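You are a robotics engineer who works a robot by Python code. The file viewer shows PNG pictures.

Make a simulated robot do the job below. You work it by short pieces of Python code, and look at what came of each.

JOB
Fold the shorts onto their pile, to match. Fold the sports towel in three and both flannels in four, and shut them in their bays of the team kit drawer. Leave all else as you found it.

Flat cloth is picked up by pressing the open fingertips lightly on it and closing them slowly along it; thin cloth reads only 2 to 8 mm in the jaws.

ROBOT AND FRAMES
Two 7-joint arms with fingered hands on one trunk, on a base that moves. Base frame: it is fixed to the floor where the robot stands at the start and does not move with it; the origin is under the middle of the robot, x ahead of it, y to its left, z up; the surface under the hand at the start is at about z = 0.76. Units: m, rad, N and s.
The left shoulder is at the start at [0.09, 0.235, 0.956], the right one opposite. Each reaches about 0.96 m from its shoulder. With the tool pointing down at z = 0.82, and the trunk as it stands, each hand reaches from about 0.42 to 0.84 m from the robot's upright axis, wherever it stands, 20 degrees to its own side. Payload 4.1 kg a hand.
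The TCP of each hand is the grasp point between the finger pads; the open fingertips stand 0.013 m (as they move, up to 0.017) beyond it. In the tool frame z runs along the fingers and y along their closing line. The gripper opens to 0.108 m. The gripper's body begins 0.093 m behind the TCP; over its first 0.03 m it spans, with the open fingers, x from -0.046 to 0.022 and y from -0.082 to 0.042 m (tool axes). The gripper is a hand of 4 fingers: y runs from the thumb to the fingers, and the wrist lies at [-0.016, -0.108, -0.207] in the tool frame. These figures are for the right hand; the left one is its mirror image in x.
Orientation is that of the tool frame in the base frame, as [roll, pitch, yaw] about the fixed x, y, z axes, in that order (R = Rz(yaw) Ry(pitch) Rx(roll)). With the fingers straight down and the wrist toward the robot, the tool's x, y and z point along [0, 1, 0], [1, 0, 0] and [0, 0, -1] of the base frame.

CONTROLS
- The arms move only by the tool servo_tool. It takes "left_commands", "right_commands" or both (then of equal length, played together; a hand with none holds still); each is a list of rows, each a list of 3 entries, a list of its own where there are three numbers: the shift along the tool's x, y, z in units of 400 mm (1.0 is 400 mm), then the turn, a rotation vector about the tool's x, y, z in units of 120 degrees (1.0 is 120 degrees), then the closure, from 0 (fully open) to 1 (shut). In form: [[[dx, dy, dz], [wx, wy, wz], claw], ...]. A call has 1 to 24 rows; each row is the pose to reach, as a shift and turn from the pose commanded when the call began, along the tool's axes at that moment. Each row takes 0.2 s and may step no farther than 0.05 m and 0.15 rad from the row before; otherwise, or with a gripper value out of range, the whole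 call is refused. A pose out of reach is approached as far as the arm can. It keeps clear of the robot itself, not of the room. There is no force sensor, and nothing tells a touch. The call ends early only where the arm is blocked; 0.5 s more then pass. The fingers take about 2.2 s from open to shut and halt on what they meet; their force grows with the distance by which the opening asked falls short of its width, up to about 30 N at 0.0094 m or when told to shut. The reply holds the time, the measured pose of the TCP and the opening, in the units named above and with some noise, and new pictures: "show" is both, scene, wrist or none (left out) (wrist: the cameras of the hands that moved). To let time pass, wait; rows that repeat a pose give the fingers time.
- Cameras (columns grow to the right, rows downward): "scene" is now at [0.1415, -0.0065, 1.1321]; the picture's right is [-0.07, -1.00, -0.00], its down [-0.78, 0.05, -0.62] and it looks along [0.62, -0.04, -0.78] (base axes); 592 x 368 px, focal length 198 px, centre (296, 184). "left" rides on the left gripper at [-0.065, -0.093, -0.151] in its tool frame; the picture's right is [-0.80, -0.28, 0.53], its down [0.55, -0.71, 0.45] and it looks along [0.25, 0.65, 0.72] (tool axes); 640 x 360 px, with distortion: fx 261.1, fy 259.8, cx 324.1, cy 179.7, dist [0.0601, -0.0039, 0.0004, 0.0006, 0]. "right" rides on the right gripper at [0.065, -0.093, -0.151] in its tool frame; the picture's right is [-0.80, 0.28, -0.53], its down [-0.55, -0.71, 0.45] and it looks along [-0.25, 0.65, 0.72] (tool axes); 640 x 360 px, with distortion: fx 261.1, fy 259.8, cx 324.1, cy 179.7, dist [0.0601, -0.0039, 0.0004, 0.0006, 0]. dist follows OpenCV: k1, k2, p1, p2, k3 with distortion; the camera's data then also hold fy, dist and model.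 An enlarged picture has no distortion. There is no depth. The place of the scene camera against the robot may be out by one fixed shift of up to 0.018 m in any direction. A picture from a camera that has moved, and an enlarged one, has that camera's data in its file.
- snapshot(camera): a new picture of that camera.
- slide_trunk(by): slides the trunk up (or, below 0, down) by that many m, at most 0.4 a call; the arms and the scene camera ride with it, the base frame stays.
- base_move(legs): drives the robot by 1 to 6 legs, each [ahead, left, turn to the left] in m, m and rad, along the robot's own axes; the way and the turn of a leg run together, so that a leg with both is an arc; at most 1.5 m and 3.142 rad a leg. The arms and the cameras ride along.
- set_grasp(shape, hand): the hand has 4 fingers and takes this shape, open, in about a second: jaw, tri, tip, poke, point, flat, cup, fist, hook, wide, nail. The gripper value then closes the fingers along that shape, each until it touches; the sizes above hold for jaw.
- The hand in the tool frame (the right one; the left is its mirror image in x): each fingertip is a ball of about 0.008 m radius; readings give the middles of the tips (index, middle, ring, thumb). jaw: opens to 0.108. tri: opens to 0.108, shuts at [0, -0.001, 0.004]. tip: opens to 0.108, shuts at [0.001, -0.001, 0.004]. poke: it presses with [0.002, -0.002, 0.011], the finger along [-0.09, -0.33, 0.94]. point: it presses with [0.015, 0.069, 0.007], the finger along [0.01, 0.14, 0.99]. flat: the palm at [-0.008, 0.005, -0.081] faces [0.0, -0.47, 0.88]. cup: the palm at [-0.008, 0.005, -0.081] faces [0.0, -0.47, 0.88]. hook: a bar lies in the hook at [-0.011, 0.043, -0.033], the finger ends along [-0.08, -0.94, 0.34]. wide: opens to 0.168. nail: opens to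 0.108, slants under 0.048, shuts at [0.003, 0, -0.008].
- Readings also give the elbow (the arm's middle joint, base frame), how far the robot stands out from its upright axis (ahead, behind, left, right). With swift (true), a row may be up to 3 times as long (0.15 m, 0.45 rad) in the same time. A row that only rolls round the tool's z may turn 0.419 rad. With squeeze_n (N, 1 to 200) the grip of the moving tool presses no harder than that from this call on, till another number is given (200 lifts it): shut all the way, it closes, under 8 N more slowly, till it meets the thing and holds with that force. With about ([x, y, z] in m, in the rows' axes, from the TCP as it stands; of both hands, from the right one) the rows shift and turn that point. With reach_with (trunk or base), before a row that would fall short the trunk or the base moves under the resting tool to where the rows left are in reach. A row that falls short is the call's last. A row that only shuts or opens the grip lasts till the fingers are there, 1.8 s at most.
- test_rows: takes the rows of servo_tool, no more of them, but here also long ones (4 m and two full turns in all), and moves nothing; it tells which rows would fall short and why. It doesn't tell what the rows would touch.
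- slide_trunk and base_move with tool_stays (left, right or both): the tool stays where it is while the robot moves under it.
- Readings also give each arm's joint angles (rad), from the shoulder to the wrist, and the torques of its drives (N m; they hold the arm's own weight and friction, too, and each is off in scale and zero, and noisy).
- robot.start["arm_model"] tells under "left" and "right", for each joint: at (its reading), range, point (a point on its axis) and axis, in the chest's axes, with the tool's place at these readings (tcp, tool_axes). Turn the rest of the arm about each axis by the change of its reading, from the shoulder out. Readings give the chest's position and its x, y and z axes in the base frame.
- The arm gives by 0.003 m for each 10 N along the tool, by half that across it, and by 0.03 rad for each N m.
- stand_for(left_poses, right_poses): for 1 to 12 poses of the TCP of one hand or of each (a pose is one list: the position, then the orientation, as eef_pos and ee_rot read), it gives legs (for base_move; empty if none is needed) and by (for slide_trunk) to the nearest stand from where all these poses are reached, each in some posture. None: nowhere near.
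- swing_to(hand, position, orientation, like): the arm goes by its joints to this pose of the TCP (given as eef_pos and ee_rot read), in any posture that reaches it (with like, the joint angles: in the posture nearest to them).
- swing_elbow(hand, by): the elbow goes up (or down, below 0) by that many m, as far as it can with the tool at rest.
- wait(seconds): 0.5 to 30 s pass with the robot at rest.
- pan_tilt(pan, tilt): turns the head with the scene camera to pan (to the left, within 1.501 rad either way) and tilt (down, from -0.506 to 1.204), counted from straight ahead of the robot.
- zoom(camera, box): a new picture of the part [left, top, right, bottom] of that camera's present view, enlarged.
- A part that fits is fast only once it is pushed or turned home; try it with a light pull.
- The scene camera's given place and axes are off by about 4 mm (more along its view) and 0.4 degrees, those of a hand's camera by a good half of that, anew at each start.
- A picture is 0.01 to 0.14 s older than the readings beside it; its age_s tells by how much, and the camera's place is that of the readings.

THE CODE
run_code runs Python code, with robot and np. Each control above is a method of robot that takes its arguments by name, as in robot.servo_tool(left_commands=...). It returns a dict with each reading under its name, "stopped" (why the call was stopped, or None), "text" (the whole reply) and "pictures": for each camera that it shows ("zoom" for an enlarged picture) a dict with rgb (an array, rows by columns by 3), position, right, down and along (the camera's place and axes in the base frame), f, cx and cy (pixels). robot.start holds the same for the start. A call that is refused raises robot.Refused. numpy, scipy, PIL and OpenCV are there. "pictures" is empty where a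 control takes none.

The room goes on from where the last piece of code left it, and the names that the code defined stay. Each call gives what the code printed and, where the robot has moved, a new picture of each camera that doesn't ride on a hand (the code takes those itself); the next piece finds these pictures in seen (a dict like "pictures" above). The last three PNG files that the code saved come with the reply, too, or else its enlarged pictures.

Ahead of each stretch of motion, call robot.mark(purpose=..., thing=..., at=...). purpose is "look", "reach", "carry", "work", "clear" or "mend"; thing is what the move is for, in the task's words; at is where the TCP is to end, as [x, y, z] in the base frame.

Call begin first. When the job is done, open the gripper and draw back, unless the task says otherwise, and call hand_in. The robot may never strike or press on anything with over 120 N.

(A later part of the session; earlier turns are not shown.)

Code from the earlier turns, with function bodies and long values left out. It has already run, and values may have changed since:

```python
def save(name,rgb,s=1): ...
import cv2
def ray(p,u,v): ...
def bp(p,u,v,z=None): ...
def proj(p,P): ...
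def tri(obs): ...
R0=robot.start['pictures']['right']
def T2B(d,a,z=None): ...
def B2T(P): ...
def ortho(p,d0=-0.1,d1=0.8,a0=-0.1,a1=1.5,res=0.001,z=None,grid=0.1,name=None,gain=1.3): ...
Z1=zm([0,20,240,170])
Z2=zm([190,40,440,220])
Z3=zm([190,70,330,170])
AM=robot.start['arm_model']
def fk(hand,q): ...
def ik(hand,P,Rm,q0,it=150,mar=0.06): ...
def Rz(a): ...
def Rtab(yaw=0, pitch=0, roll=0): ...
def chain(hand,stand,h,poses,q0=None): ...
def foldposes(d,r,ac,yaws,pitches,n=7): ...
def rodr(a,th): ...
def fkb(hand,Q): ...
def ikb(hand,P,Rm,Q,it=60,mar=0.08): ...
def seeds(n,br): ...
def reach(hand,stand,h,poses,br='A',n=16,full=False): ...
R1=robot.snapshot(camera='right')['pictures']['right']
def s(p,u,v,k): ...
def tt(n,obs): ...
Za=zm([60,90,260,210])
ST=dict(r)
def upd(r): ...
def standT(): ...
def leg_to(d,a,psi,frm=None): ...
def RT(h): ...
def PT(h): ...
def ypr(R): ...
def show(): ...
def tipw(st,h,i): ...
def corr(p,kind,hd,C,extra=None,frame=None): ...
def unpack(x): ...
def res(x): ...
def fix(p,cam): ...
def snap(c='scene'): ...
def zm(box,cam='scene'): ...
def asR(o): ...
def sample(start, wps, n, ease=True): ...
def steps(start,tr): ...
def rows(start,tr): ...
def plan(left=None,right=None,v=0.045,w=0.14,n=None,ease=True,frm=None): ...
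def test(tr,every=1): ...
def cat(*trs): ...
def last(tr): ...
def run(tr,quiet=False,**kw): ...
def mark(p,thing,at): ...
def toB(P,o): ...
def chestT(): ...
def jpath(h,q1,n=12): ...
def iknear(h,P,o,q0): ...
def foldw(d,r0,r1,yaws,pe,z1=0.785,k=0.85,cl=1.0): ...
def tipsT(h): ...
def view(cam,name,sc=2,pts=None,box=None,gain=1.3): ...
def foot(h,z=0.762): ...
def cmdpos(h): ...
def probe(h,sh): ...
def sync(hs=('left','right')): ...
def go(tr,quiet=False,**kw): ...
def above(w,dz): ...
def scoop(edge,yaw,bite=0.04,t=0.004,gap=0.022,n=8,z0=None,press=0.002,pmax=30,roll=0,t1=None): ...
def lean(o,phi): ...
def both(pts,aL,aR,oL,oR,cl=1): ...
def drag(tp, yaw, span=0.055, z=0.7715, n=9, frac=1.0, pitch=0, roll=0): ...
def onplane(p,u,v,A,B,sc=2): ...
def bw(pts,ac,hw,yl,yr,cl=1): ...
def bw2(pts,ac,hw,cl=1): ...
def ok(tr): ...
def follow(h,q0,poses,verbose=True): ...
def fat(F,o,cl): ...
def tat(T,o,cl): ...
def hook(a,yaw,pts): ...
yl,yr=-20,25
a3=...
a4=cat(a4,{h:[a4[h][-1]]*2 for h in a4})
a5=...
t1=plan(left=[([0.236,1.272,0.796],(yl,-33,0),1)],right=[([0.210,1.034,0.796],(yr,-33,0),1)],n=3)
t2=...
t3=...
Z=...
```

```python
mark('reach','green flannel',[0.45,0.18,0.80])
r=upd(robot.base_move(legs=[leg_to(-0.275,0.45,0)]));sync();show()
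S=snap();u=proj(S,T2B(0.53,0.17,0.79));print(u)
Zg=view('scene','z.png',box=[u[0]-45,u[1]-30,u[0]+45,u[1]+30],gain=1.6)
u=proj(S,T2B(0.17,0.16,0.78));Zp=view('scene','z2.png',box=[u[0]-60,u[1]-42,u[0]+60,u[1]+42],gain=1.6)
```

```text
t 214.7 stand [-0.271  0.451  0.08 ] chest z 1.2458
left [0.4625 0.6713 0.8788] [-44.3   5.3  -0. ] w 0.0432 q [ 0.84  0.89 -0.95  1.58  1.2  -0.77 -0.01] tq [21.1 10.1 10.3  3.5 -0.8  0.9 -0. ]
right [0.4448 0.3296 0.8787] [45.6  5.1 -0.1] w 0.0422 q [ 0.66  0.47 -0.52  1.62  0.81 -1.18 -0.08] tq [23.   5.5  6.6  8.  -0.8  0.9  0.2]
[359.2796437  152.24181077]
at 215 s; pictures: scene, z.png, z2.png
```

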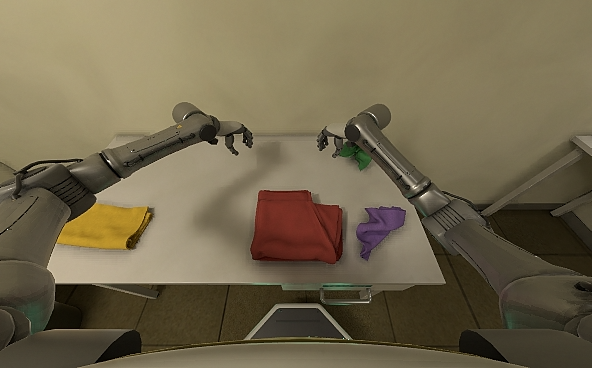

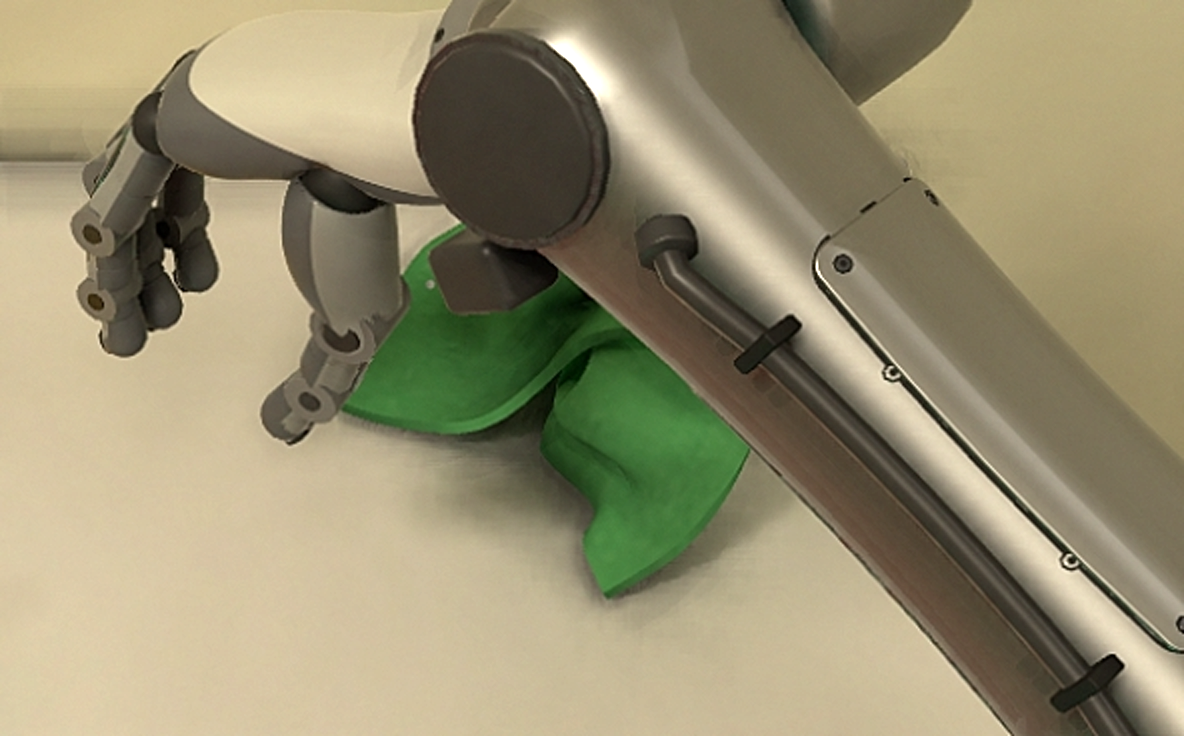

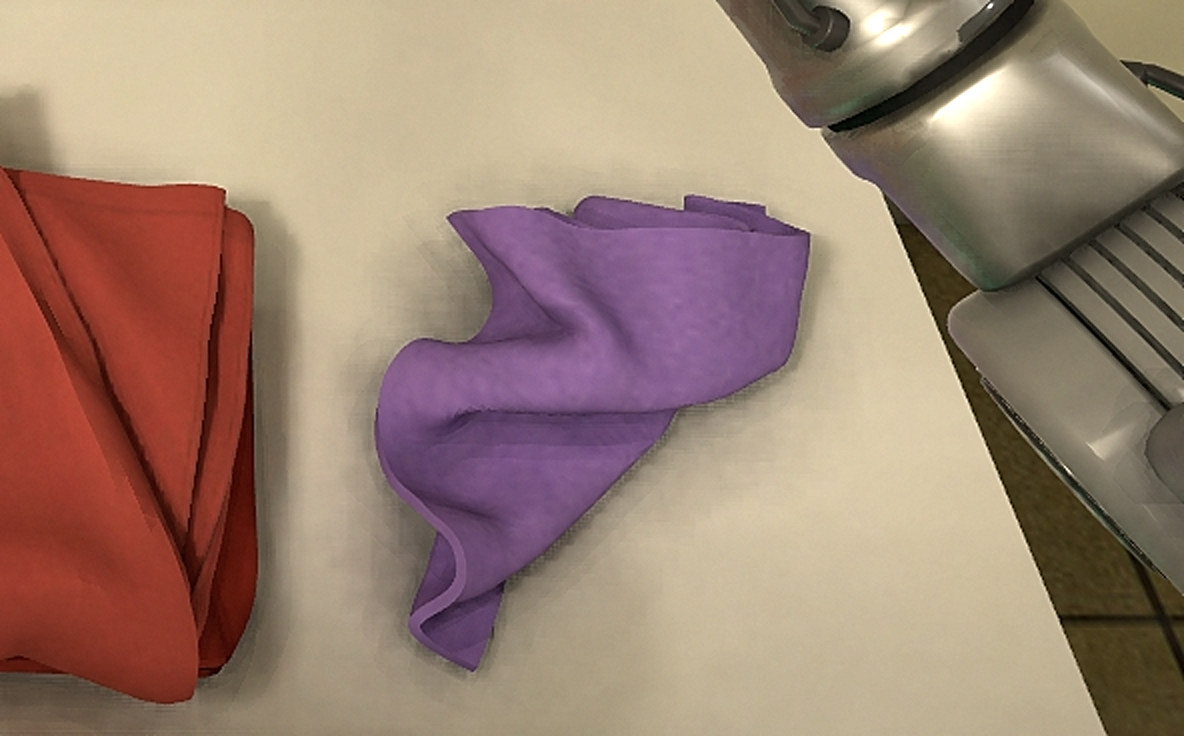

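```python
import inspect
show()
S0=view('scene','s0.png')
W0=view('right','r0.png')
W1=view('left','l0.png')
```

```text
t 214.7 stand [-0.271  0.451  0.08 ] chest z 1.2458
left [0.4625 0.6713 0.8788] [-44.3   5.3  -0. ] w 0.0432 q [ 0.84  0.89 -0.95  1.58  1.2  -0.77 -0.01] tq [21.1 10.1 10.3  3.5 -0.8  0.9 -0. ]
right [0.4448 0.3296 0.8787] [45.6  5.1 -0.1] w 0.0422 q [ 0.66  0.47 -0.52  1.62  0.81 -1.18 -0.08] tq [23.   5.5  6.6  8.  -0.8  0.9  0.2]
at 215 s; pictures: s0.png, r0.png, l0.png
```

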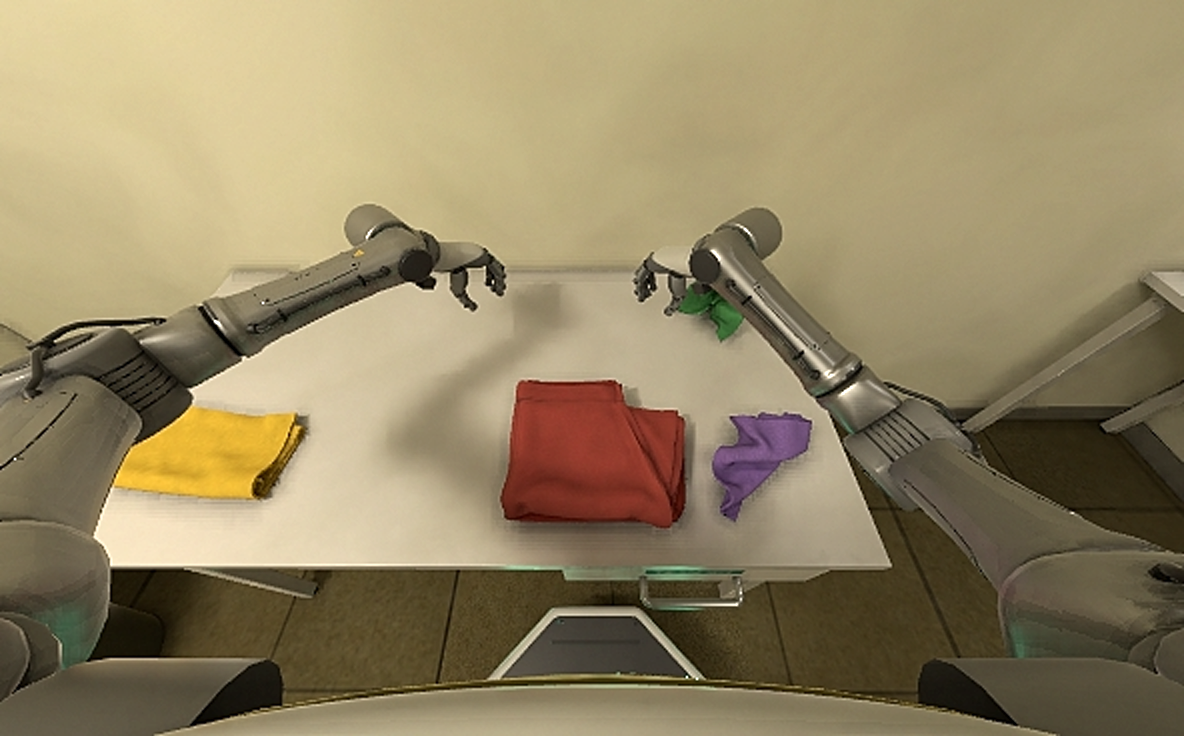

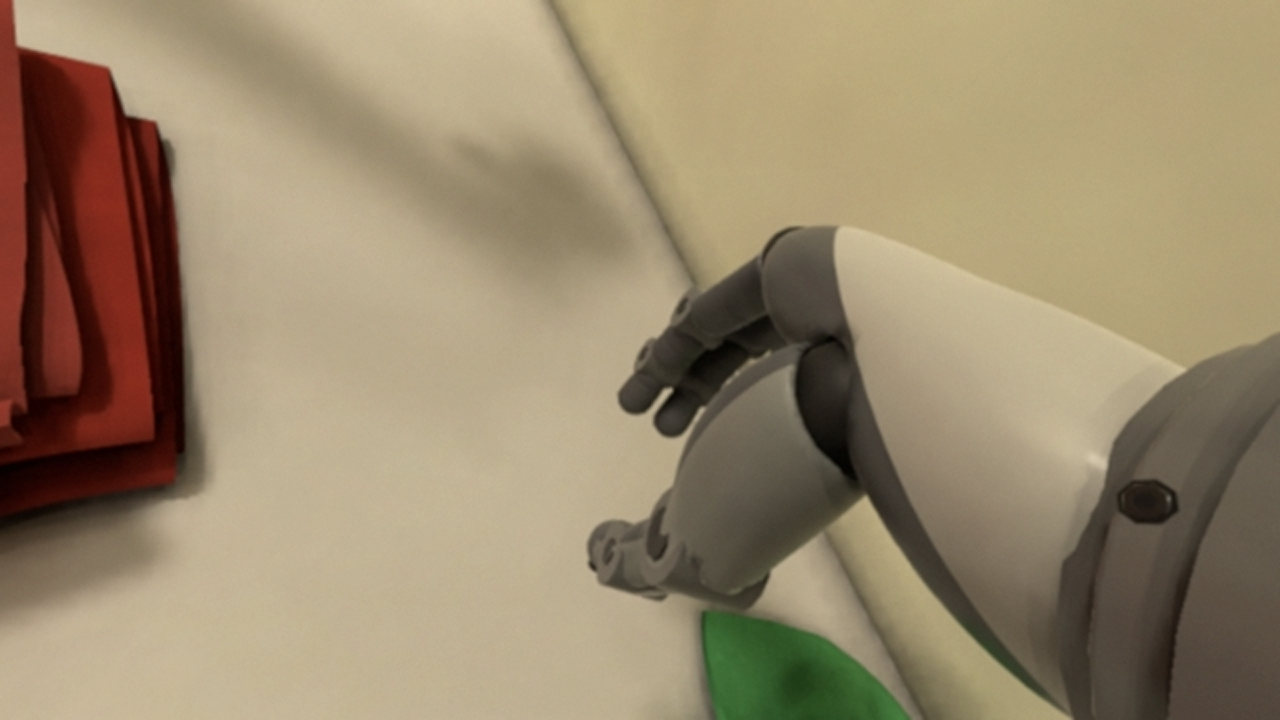

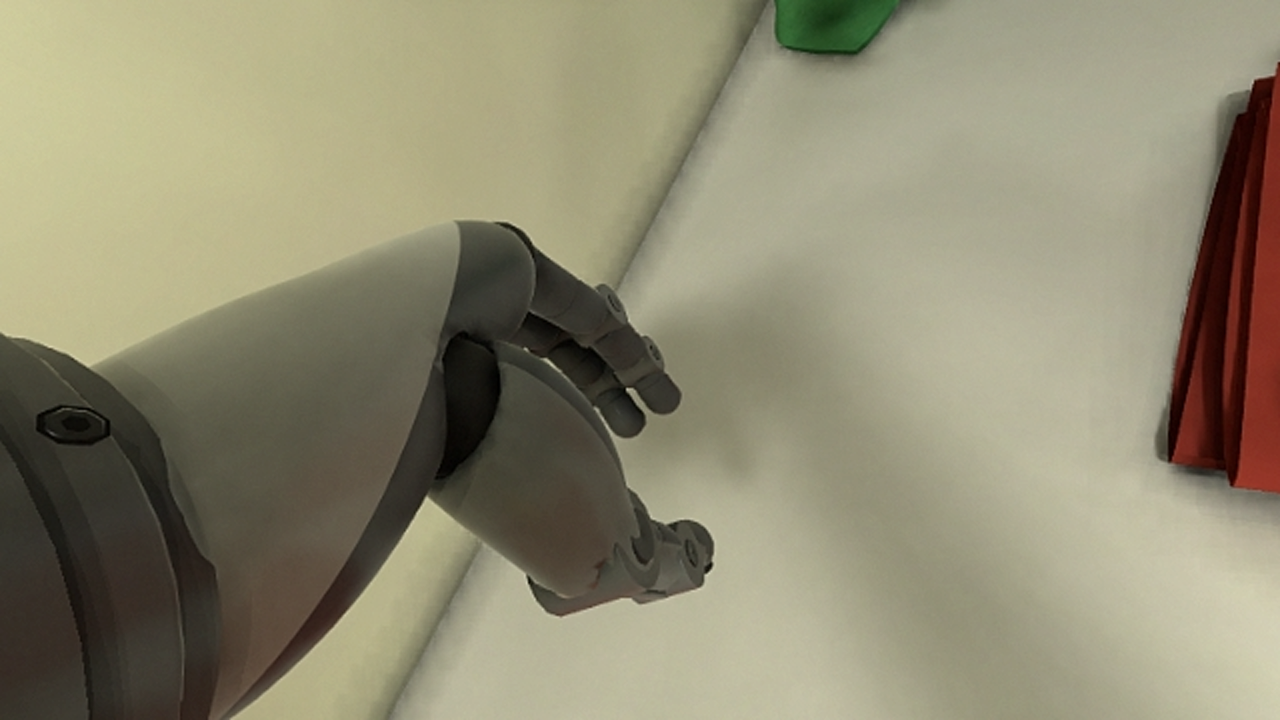

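```python
names=[k for k,v in globals().items() if isinstance(v,dict) and 'rgb' in v]
for k in names:
    p=globals()[k]
    print(k,np.round(B2T(np.array(p['position'])),3),np.asarray(p['rgb']).shape,round(p['f']))
Zg=view('scene','zg.png',box=[310,130,400,186],gain=1.6)
Zp=view('scene','zp.png',box=[330,195,440,265],gain=1.5)
```

```text
S0 [-0.127  0.449  1.422] (368, 592, 3) 198
L0 [0.015 0.499 1.025] (360, 640, 3) 261
R0 [0.058 0.054 0.94 ] (360, 640, 3) 261
Z1 [-0.295  0.194  1.132] (368, 592, 3) 485
Z2 [-0.295  0.194  1.132] (368, 592, 3) 404
Z3 [-0.295  0.194  1.132] (368, 592, 3) 727
zl [0.015 0.499 1.025] (358, 640, 3) 317
zl2 [0.015 0.499 1.025] (360, 640, 3) 261
S1 [-0.293  0.195  1.432] (368, 592, 3) 198
Zp [-0.127  0.449  1.422] (368, 592, 3) 866
L1 [0.016 0.499 1.325] (360, 640, 3) 261
R1 [0.061 0.054 1.239] (360, 640, 3) 261
Za [-0.293  0.195  1.432] (368, 592, 3) 585
S2 [-0.134  0.98   1.43 ] (368, 592, 3) 198
L2 [0.152 1.33  1.325] (360, 640, 3) 261
R2 [0.223 0.888 1.24 ] (360, 640, 3) 261
Z4 [-0.134  0.98   1.43 ] (368, 592, 3) 416
La [0.154 1.35  1.021] (360, 640, 3) 261
Ra [0.15  1.075 0.974] (360, 640, 3) 261
Z [-0.321  1.107  1.422] (368, 592, 3) 909
Zy [-0.122  0.51   1.422] (368, 592, 3) 316
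Lz [0.003 1.422 1.009] (358, 640, 3) 364
S [-0.127  0.449  1.422] (368, 592, 3) 198
Zg [-0.127  0.449  1.422] (368, 592, 3) 1212
W0 [0.328 0.299 1.022] (360, 640, 3) 261
W1 [0.345 0.698 1.02 ] (360, 640, 3) 261
at 215 s; pictures: zg.png, zp.png
```

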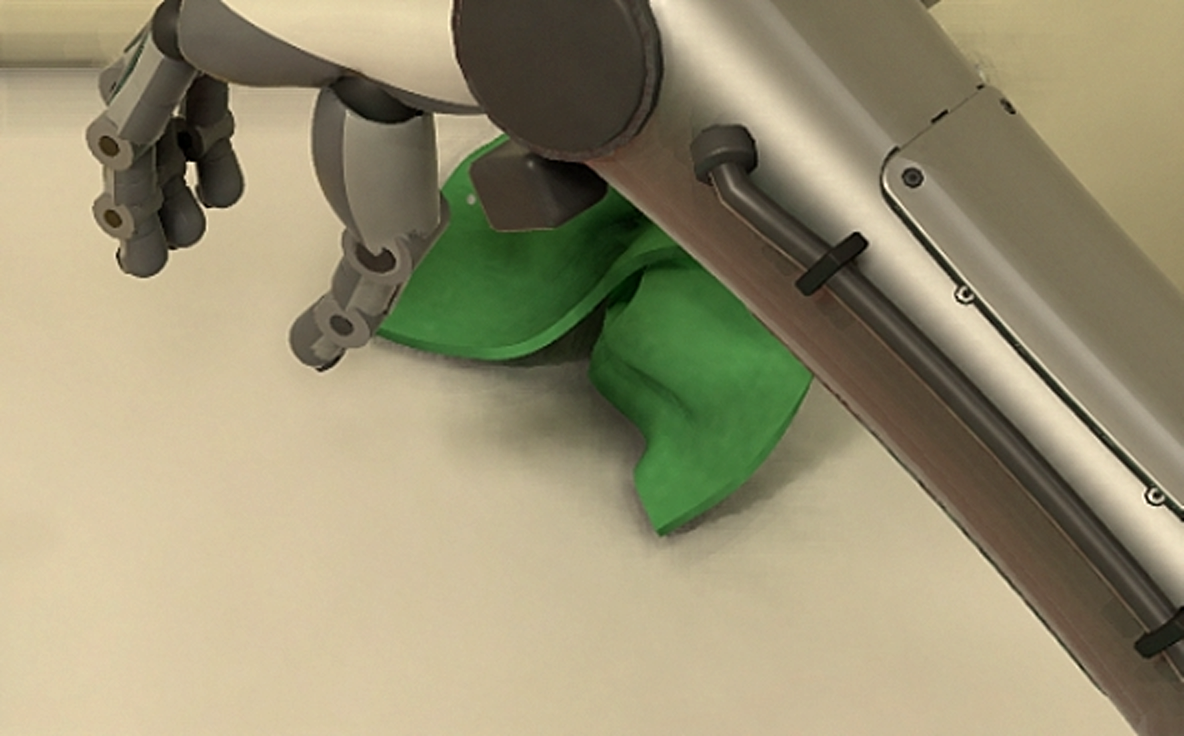

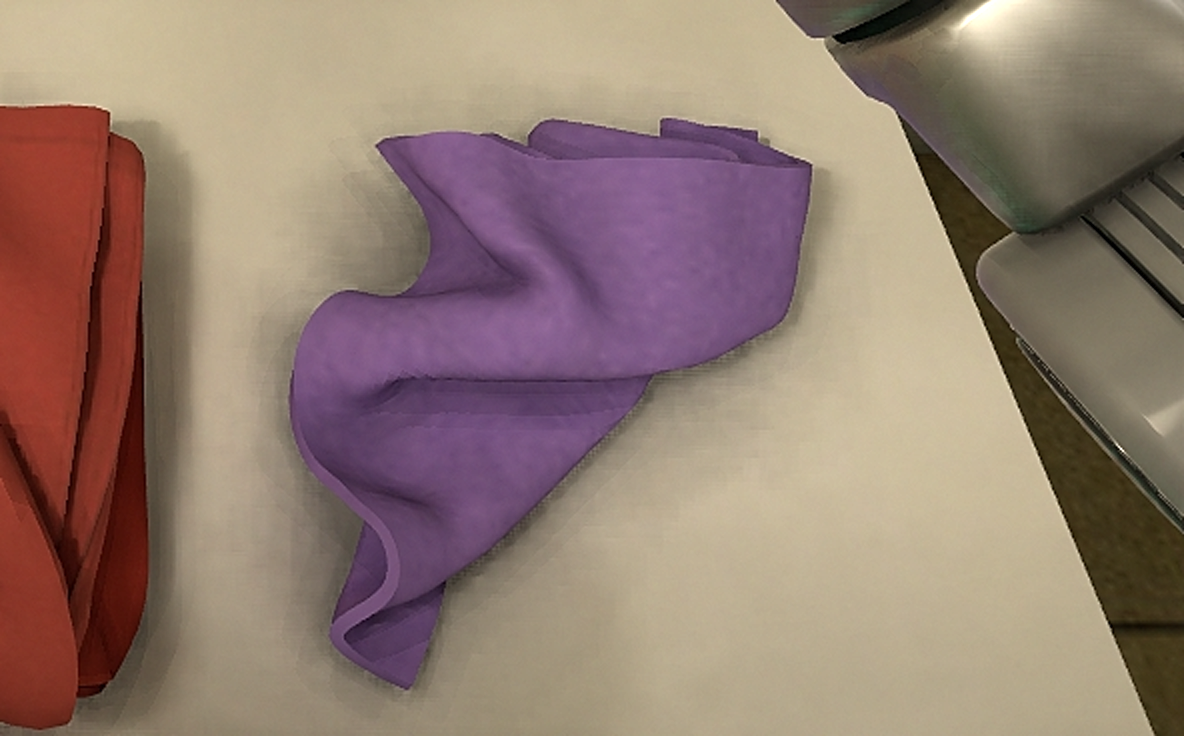

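```python
def crop(p,P,half,name=None,out=700,gain=1.6):
    u=proj(p,T2B(*P));im=np.asarray(p['rgb']).astype(np.uint8)
    sc=out/(2*half);M=np.array([[sc,0,out/2-sc*u[0]],[0,sc,out/2-sc*u[1]]],float)
    o=np.clip(cv2.warpAffine(im,M,(out,out),flags=cv2.INTER_CUBIC)*gain,0,255).astype(np.uint8)
    if name: save(name,o)
    return o
G=[0.54,0.17,0.78]
ims=[]
for p in (Z1,Z2,Z3,Za,R0,R1):
    dist=np.linalg.norm(T2B(*G)-np.array(p['position']))
    ims.append(crop(p,G,0.16*p['f']/dist,out=500))
save('old.png',np.vstack([np.hstack(ims[:3]),np.hstack(ims[3:])]))
```

```text
at 215 s; pictures: old.png
```

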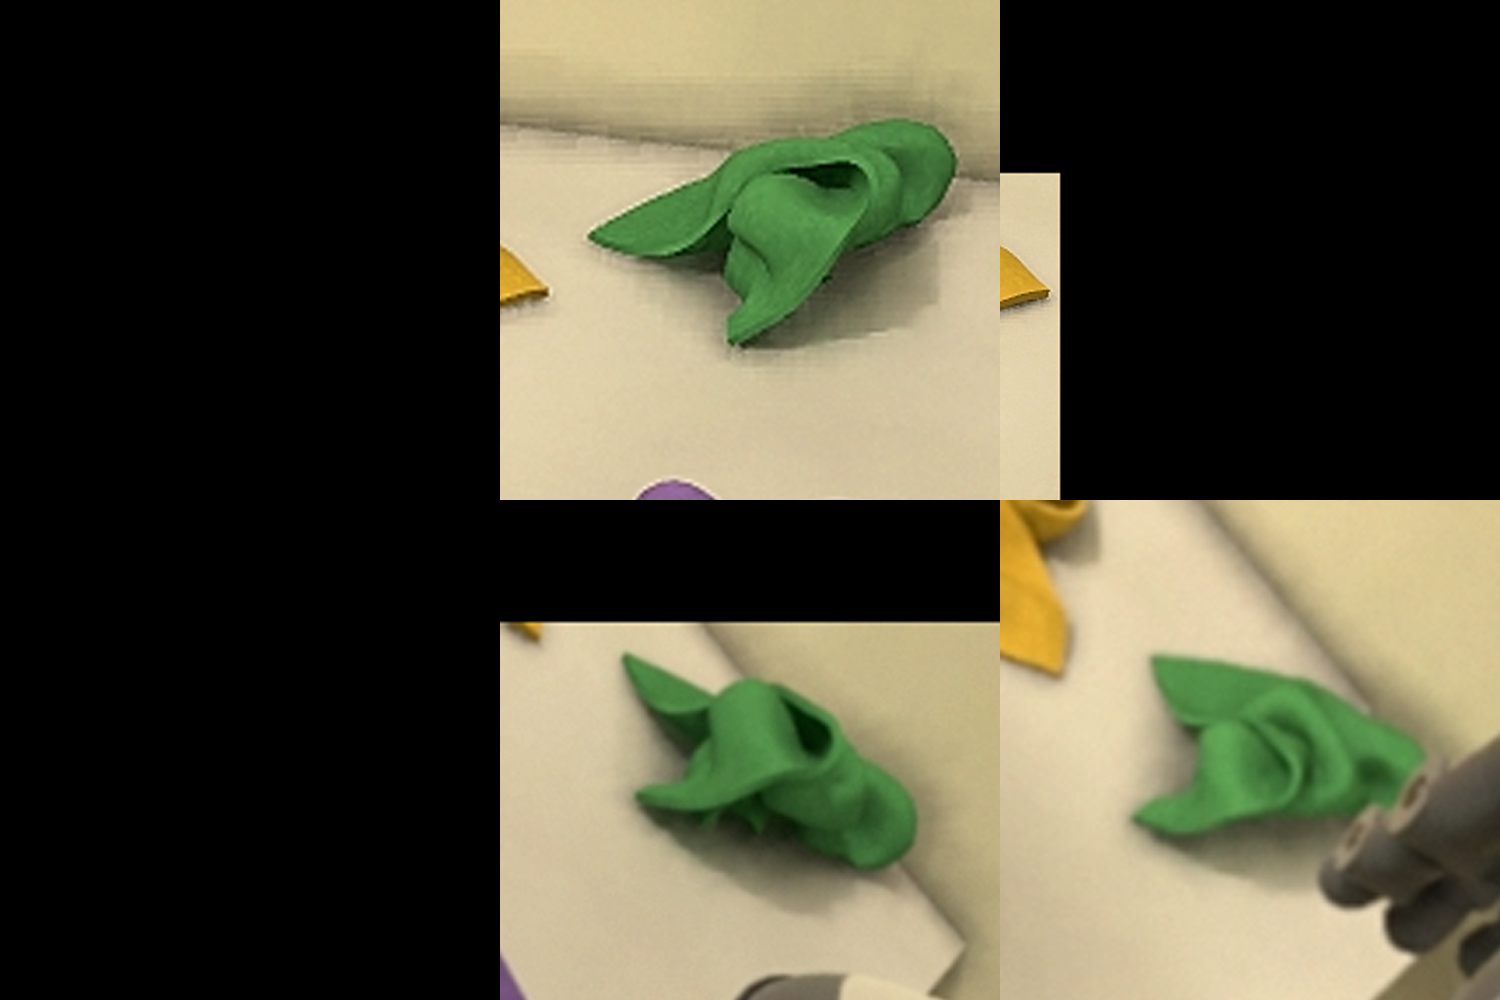

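```python
def cropv(p,P,halfm,name=None,out=900,gain=1.6,pts=None):
    # virtual picture: enlarged crop, returns mapping
    dist=np.linalg.norm(T2B(*P)-np.array(p['position']));u=proj(p,T2B(*P))
    half=halfm*p['f']/dist
    im=crop(p,P,half,None,out,gain);sc=out/(2*half)
    for Q in (pts if pts is not None else []):
        q=(proj(p,T2B(*Q))-u)*sc+out/2
        cv2.circle(im,(int(round(q[0])),int(round(q[1]))),3,(255,0,255),-1)
    if name: save(name,im)
    return lambda x,y:(p,(x-out/2)/sc+u[0],(y-out/2)/sc+u[1])
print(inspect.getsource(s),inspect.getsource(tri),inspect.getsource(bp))
Gc=[0.50,0.17,0.79]
cA=cropv(Z2,Gc,0.11,'a.png');cB=cropv(R0,Gc,0.11,'b.png');cC=cropv(R1,Gc,0.11,'c.png')
```

```text
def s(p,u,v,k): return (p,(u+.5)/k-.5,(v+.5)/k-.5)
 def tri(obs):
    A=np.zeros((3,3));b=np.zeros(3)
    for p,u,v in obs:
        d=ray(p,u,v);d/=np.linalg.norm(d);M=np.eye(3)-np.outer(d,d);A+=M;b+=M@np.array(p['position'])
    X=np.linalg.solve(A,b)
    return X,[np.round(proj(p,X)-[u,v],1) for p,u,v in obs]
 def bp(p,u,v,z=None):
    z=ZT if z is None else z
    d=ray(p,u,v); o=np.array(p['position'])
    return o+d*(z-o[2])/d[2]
at 215 s; pictures: a.png, b.png, c.png
```

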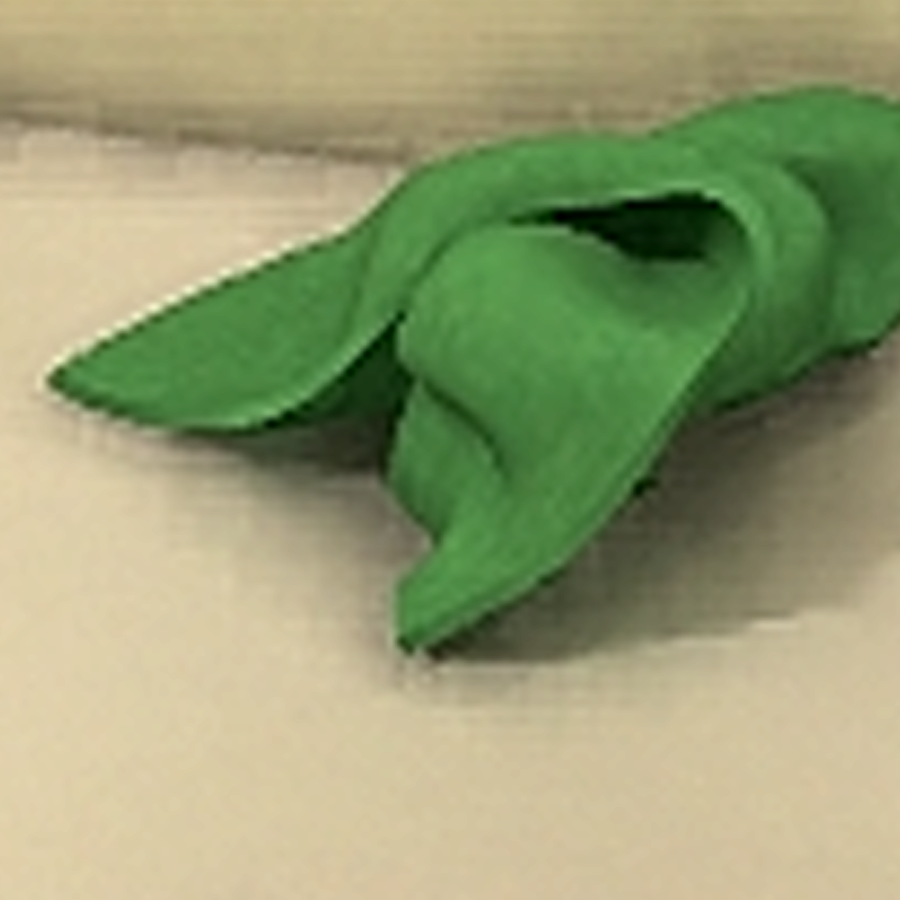

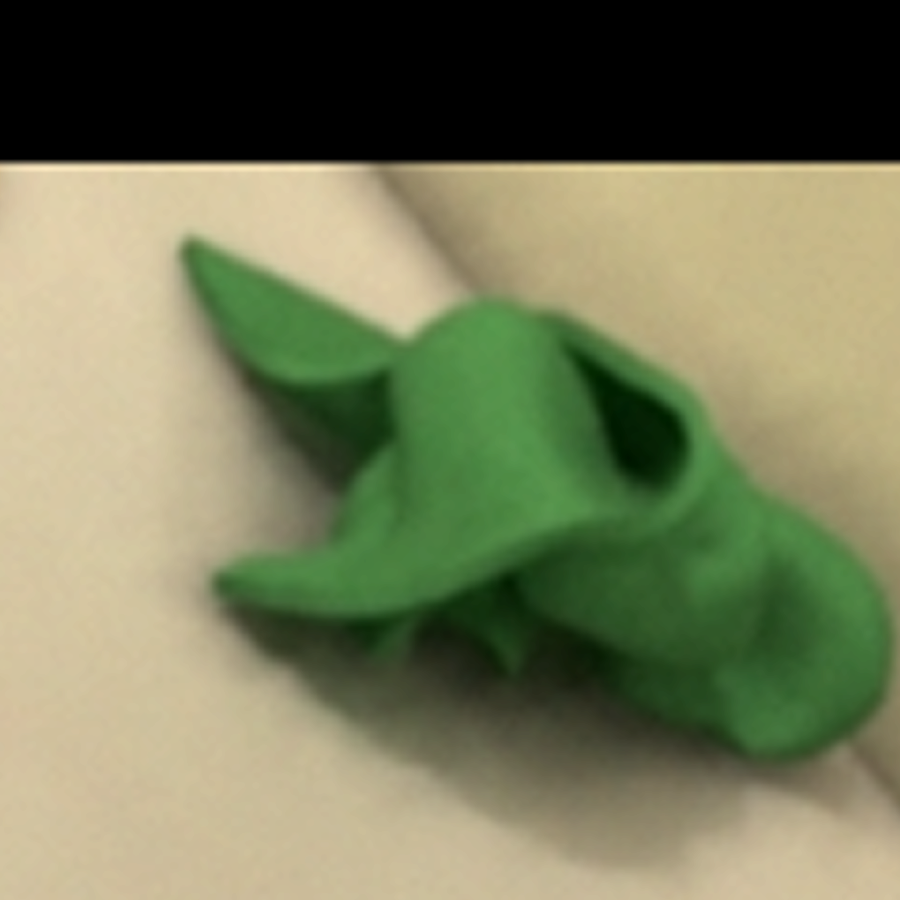

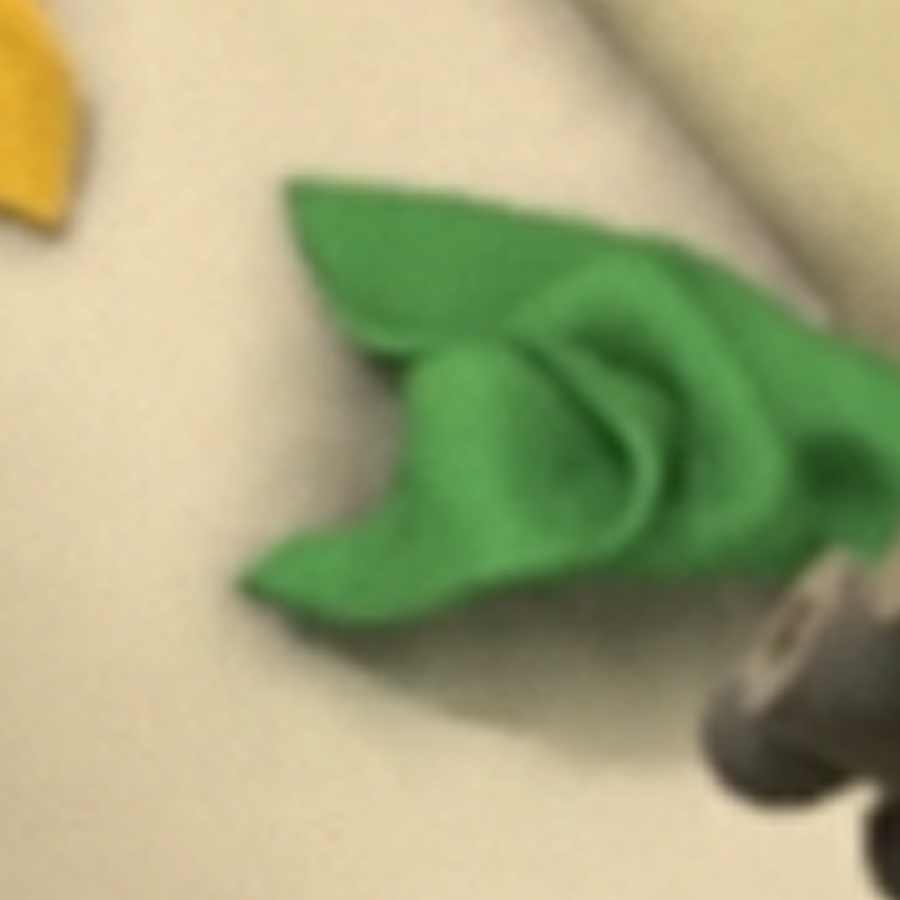

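```python
def curve(A,B):
    # A: list of (p,u,v) points; B: polyline of (p,u,v) in another view
    Bd=[]
    for b0,b1 in zip(B[:-1],B[1:]):
        for t in np.linspace(0,1,20,endpoint=False): Bd.append((b0[0],b0[1]+(b1[1]-b0[1])*t,b0[2]+(b1[2]-b0[2])*t))
    Bd.append(B[-1]);out=[]
    for a in A:
        rs=[tri([a,b]) for b in Bd];e=[np.linalg.norm(r[1][0])+np.linalg.norm(r[1][1]) for r in rs];i=int(np.argmin(e))
        out.append(B2T(rs[i][0]));print(np.round(out[-1],4),round(e[i],1),i)
    return np.array(out)
tt('G2',[cA(408,645),cB(218,585),cC(243,588),s(Zg,660,532,2)])
tt('G1',[cA(50,382),cB(188,243),cC(288,183)])
eA=[cA(*x) for x in [(408,645),(480,600),(560,555),(630,470),(700,380),(745,300),(755,240),(720,195)]]
eZ=[s(Zg,*x,2) for x in [(660,532),(700,512),(750,470),(790,418),(812,375)]]
eC=[cC(*x) for x in [(243,588),(300,612),(370,622),(440,598),(500,572),(600,555),(645,500),(650,450),(600,390)]]
print('Zg vs Z2');E1=curve(eZ,eA)
print('Z2 vs R1');E2=curve(eA,eC)
tt('l1',[cA(397,590),s(Zg,636,476,2),cC(300,535)])
tt('l2',[cA(437,540),s(Zg,648,442,2),cC(370,522)])
```

```text
G2 [0.4435 0.1728 0.7668] [[np.float64(-3.3), np.float64(4.9)], [np.float64(3.2), np.float64(-2.6)], [np.float64(-0.1), np.float64(-0.6)], [np.float64(6.2), np.float64(-2.8)]]
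G1 [0.5387 0.2569 0.7683] [[np.float64(-1.0), np.float64(4.1)], [np.float64(3.0), np.float64(-3.2)], [np.float64(0.1), np.float64(-0.2)]]
Zg vs Z2
[0.4383 0.1746 0.7749] 13.4 0
[0.438  0.1683 0.7805] 0.4 3
[0.4475 0.1527 0.7901] 0.2 29
[0.4601 0.1402 0.8011] 0.2 52
[0.47   0.1335 0.811 ] 0.5 68
Z2 vs R1
[0.6869 0.1616 0.6591] 0.0 126
[0.4206 0.1596 0.7978] 0.0 8
[0.4207 0.1477 0.8081] 0.0 26
[0.3998 0.1417 0.8339] 0.0 27
[0.3781 0.1367 0.8592] 0.0 26
[0.3555 0.1357 0.8811] 0.0 17
[0.3377 0.1388 0.8966] 0.1 1
[0.4942 0.1337 0.8452] 0.2 140
l1 [0.4644 0.1769 0.7719] [[np.float64(-2.4), np.float64(2.5)], [np.float64(8.0), np.float64(-3.3)], [np.float64(0.1), np.float64(-1.2)]]
l2 [0.4789 0.1708 0.7757] [[np.float64(-2.2), np.float64(2.9)], [np.float64(8.3), np.float64(-6.0)], [np.float64(-0.5), np.float64(-1.0)]]
at 215 s; pictures: none, as the robot has not moved
```

```python
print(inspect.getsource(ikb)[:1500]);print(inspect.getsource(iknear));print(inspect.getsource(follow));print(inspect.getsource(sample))
import itertools,time
RP=[([-0.02,0.97,1.05],Rtab(-90,0,45)),([-0.02,0.73,0.85],Rtab(-90,0,45)),([-0.02,0.83,0.88],Rtab(-55,25,35)),([-0.02,0.92,0.79],Rtab(-15,50,0)),([-0.02,0.86,0.76],Rtab(0,62,0)),([0.2,0.86,0.80],Rtab(0,-20,0))]
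LP=[([0.21,0.97,1.05],Rtab(-90,0,-15)),([0.21,0.73,0.85],Rtab(-90,-5,-15)),([0.21,0.83,0.88],Rtab(-95,20,-10)),([0.21,0.92,0.79],Rtab(-100,45,0))]
t0=time.time()
for st in [(-0.33,1.1,-55),(-0.36,1.05,-45),(-0.40,1.1,-45),(-0.38,1.15,-55),(-0.42,1.0,-35),(-0.36,1.2,-65)]:
    print(st,reach('right',st,0.3,RP),reach('left',st,0.3,LP))
print(time.time()-t0)
```

```text
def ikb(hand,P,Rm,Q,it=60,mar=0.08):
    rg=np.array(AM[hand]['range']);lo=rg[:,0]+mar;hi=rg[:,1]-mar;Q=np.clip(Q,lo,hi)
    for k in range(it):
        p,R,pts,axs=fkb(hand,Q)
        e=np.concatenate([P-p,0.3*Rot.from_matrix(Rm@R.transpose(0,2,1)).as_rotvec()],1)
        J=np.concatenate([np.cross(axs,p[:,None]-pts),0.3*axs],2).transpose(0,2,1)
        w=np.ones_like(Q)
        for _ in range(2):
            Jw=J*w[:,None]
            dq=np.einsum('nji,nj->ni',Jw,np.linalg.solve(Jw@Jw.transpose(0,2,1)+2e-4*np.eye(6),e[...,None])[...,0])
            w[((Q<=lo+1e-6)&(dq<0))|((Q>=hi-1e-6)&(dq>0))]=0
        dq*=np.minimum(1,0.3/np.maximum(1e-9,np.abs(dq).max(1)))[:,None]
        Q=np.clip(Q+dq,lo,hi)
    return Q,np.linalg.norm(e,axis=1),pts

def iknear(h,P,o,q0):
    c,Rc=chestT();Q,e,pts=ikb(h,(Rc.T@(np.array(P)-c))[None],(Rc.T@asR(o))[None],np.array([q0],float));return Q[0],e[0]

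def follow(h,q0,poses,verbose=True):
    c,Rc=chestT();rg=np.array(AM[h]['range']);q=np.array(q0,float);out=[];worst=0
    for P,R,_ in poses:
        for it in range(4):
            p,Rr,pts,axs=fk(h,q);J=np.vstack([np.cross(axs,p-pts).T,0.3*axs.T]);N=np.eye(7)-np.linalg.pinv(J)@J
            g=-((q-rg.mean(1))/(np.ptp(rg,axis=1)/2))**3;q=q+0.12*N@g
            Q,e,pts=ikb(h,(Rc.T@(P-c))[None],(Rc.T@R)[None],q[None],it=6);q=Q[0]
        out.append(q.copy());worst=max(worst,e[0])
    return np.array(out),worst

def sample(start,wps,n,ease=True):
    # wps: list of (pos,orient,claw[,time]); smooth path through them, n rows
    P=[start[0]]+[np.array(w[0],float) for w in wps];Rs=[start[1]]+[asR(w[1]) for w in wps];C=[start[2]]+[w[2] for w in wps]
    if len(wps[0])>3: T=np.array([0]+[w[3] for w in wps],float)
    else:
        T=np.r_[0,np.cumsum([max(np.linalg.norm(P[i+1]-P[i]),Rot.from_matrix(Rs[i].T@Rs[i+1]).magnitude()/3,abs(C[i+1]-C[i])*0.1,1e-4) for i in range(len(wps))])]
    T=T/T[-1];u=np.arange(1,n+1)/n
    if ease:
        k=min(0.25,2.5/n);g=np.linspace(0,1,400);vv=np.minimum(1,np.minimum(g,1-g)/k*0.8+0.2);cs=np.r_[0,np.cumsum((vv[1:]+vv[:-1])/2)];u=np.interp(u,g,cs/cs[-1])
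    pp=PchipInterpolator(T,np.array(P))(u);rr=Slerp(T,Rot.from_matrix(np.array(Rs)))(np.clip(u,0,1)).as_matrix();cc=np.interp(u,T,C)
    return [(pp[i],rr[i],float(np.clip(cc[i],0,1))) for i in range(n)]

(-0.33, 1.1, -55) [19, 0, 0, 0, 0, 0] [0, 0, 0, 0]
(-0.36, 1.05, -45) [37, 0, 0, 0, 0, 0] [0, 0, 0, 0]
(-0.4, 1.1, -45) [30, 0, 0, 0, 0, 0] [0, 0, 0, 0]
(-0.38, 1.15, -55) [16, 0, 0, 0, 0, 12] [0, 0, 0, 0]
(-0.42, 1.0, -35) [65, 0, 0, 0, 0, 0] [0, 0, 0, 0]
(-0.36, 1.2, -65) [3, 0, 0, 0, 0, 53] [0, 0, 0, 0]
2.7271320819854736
at 215 s; pictures: none, as the robot has not moved
```

```python
print([k for k in robot.start.keys()]);print(robot.start['text'][:2500])
print(np.round(AM['right']['range'],2))
F=(-0.35,1.1,-52)
for z in (1.05,1.2):
  for pos in ([-0.02,0.95],[0.10,0.85]):
    print('z',z,pos)
    for yaw in (-110,-90,-70,-45,-20):
        print(yaw,reach('right',F,0.3,[(pos+[z],Rtab(yaw,0,r)) for r in (0,20,45,60,75,90)],n=12))
```

```text
['stopped', 'text', 't', 'left_eef_pos', 'left_ee_rot', 'left_gripper_width', 'left_shape', 'left_fingertips', 'left_joint angles', 'left_joint torques', 'left_elbow', 'right_eef_pos', 'right_ee_rot', 'right_gripper_width', 'right_shape', 'right_fingertips', 'right_joint angles', 'right_joint torques', 'right_elbow', 'trunk travel left (down, up)', 'robot x, y, heading', 'stands out', 'chest position', 'chest axes', 'head pan, tilt', 'pictures', 'arm_model']
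t: 0.0
left_eef_pos: [0.633, 0.228, 0.8725]
left_ee_rot: [-3.14, 0.0, 1.572]
left_gripper_width: 0.1076
left_shape: jaw
left_fingertips: [[-0.0086, 0.0611, 0.0038], [0.0104, 0.061, 0.0039], [0.0279, 0.0615, -0.0005], [0.0071, -0.0605, 0.0014]]
left_joint angles: [1.189, 1.138, -0.798, 2.161, 1.105, -1.6, 1.187]
left_joint torques: [18.07, 8.38, 9.54, -0.79, -1.3, 0.53, 0.02]
left_elbow: [0.3529, 0.5176, 0.9587]
right_eef_pos: [0.5121, -0.3307, 0.7896]
right_ee_rot: [-3.14, 0.0, 1.571]
right_gripper_width: 0.1078
right_shape: jaw
right_fingertips: [[0.0089, 0.0609, 0.0035], [-0.0103, 0.0616, 0.004], [-0.0282, 0.0617, 0.0], [-0.0069, -0.061, 0.0017]]
right_joint angles: [0.559, 1.388, -0.199, 2.154, -1.946, 1.454, -2.367]
right_joint torques: [14.55, 14.66, 8.6, 0.85, 0.36, -0.6, 0.21]
right_elbow: [0.2055, -0.6028, 0.9122]
trunk travel left (down, up): [-0.45, 0.49]
robot x, y, heading: [0.0042, 0.0009, -0.002]
stands out: [0.716, 0.289, 0.591, 0.68]
chest position: [0.0052, -0.0011, 0.9431]
chest axes: [[1.0, 0.0, -0.0036], [0.0, 1.0, 0.0005], [0.0036, -0.0005, 1.0]]
head pan, tilt: [-0.068, 0.897]
[[-1.15  2.97]
 [-0.4   2.57]
 [-2.57  2.57]
 [ 0.03  2.51]
 [-2.86  2.86]
 [-2.01  2.01]
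 [-3.    3.  ]]
z 1.05 [-0.02, 0.95]
-110 [0, 0, 0, 0, 0, 0]
-90 [0, 96, 18, 0, 0, 0]
-70 [0, 30, 0, 0, 0, 0]
-45 [0, 18, 3, 22, 0, 0]
-20 [0, 2, 0, 0, 0, 0]
z 1.05 [0.1, 0.85]
-110 [0, 63, 45, 3, 0, 0]
-90 [0, 1, 0, 0, 0, 0]
-70 [0, 0, 0, 0, 0, 0]
-45 [0, 0, 0, 0, 0, 0]
-20 [0, 0, 0, 0, 0, 0]
z 1.2 [-0.02, 0.95]
-110 [0, 46, 130, 103, 63, 0]
-90 [0, 25, 115, 68, 23, 0]
-70 [0, 11, 67, 40, 12, 1]
-45 [0, 15, 59, 59, 64, 34]
-20 [0, 11, 15, 14, 5, 0]
z 1.2 [0.1, 0.85]
-110 [0, 0, 90, 65, 22, 0]
-90 [0, 0, 35, 17, 0, 0]
-70 [0, 0, 0, 0, 0, 0]
-45 [0, 0, 0, 0, 0, 0]
-20 [0, 0, 0, 0, 0, 0]
at 215 s; pictures: none, as the robot has not moved
```

```python
mark('reach','green flannel',[0.46,0.16,0.785])
pre=tat([0.385,0.105,0.805],(28,35,0),0.6)
print(np.round(pre[0],3))
tr=plan(right=[([0.405,0.22,0.875],(38,18,0),0.6),pre])
go(tr)
Ra=view('right','ra.png',gain=1.4)
Zg2=view('scene','zg.png',box=[320,130,410,186],gain=1.6)
```

```text
[0.405 0.116 0.824]
7 rows; err mm {'right': ([-0.6, 0.0, 0.6], 0.2)}
t 217.1 stand [-0.271  0.451  0.08 ] chest z 1.2453
left [0.462  0.6711 0.8791] [-44.3   5.3  -0. ] w 0.0432 q [ 0.84  0.88 -0.95  1.58  1.2  -0.77 -0.01] tq [21.3 10.4 10.6  3.4 -0.7  1.  -0.1]
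right [0.4043 0.1156 0.825 ] [28.  34.8 -0. ] w 0.0424 q [ 0.14  0.64 -0.18  1.71  1.1  -0.49 -0.46] tq [14.  10.8  6.8  8.5 -0.6  1.   0.2]
at 217 s; pictures: scene, ra.png, zg.png
```

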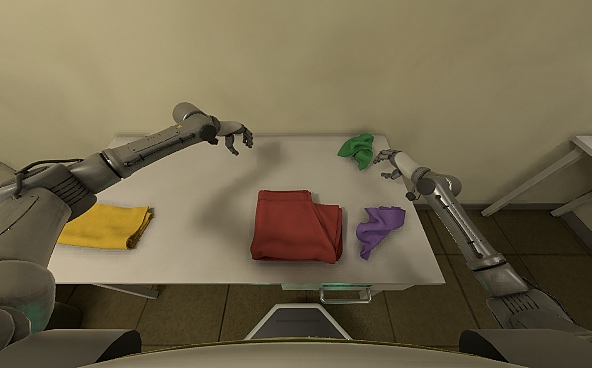

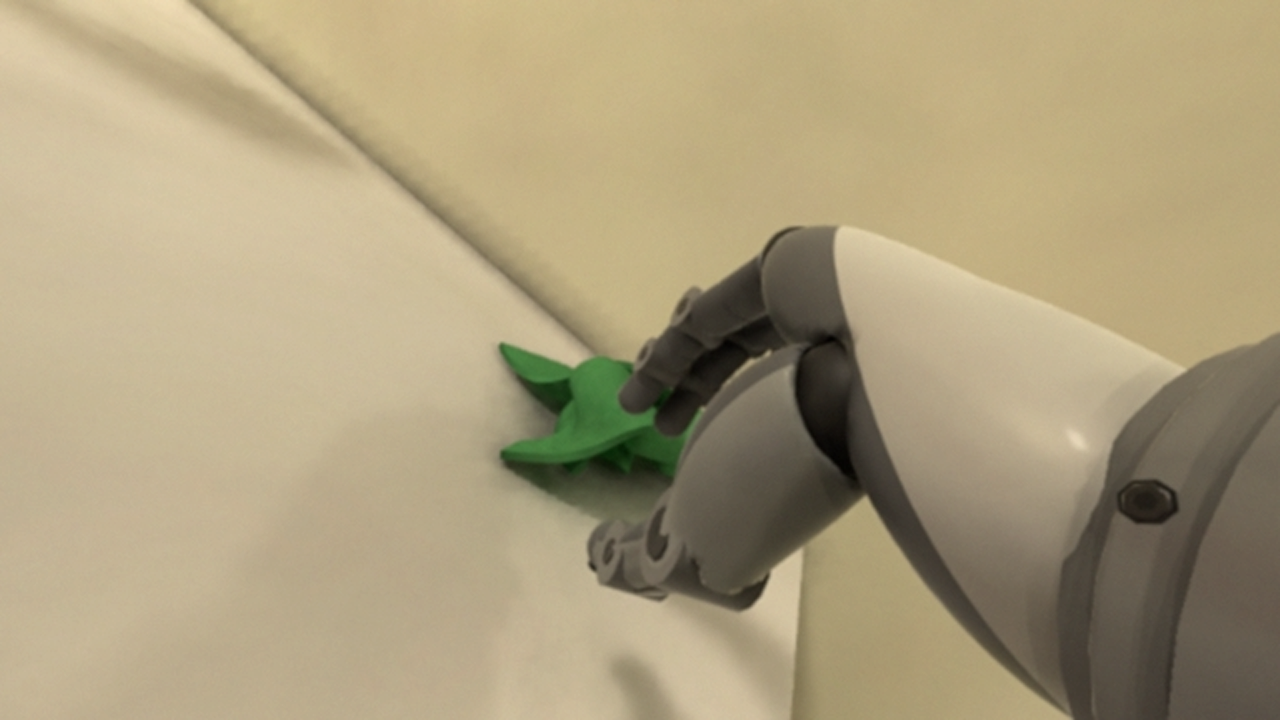

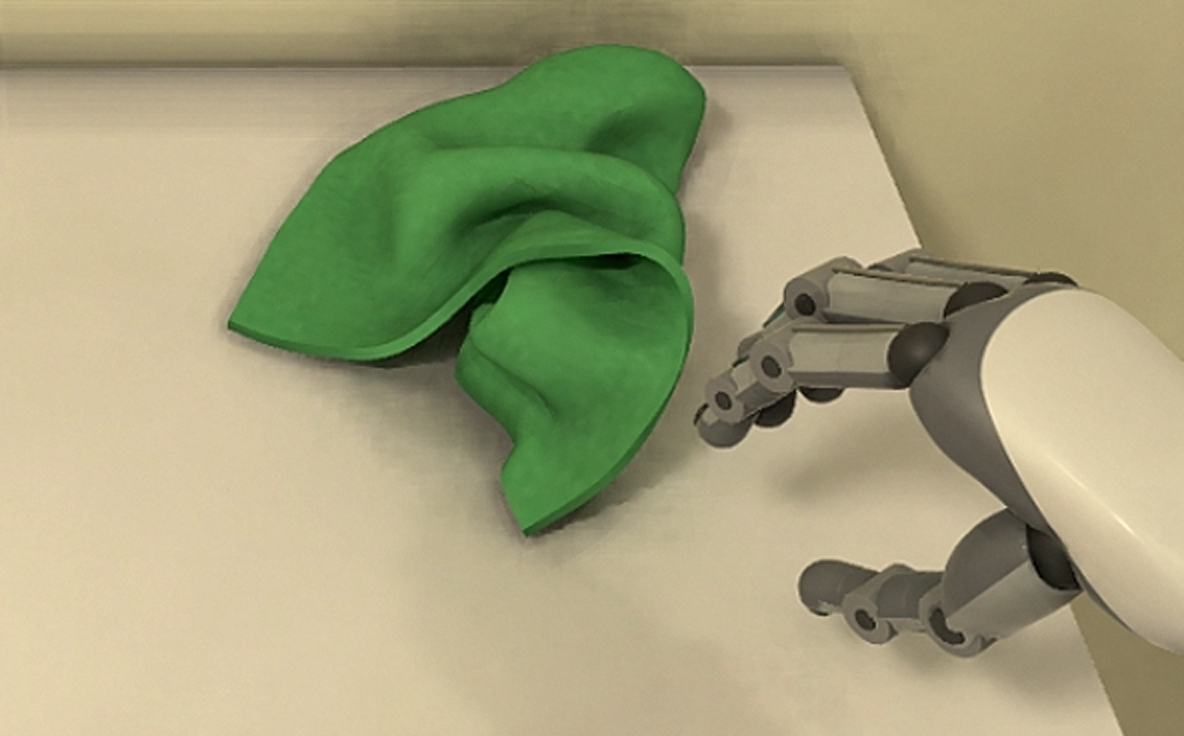

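```python
Rz1=view('right','rz.png',box=[220,165,380,255],gain=1.6)
print(tipsT('right'))
```

```text
[[0.42340098 0.13663613 0.83728656]
 [0.43112698 0.11990494 0.83754375]
 [0.44050556 0.10212696 0.84078813]
 [0.38496641 0.10272784 0.80493548]]
at 217 s; pictures: rz.png
```

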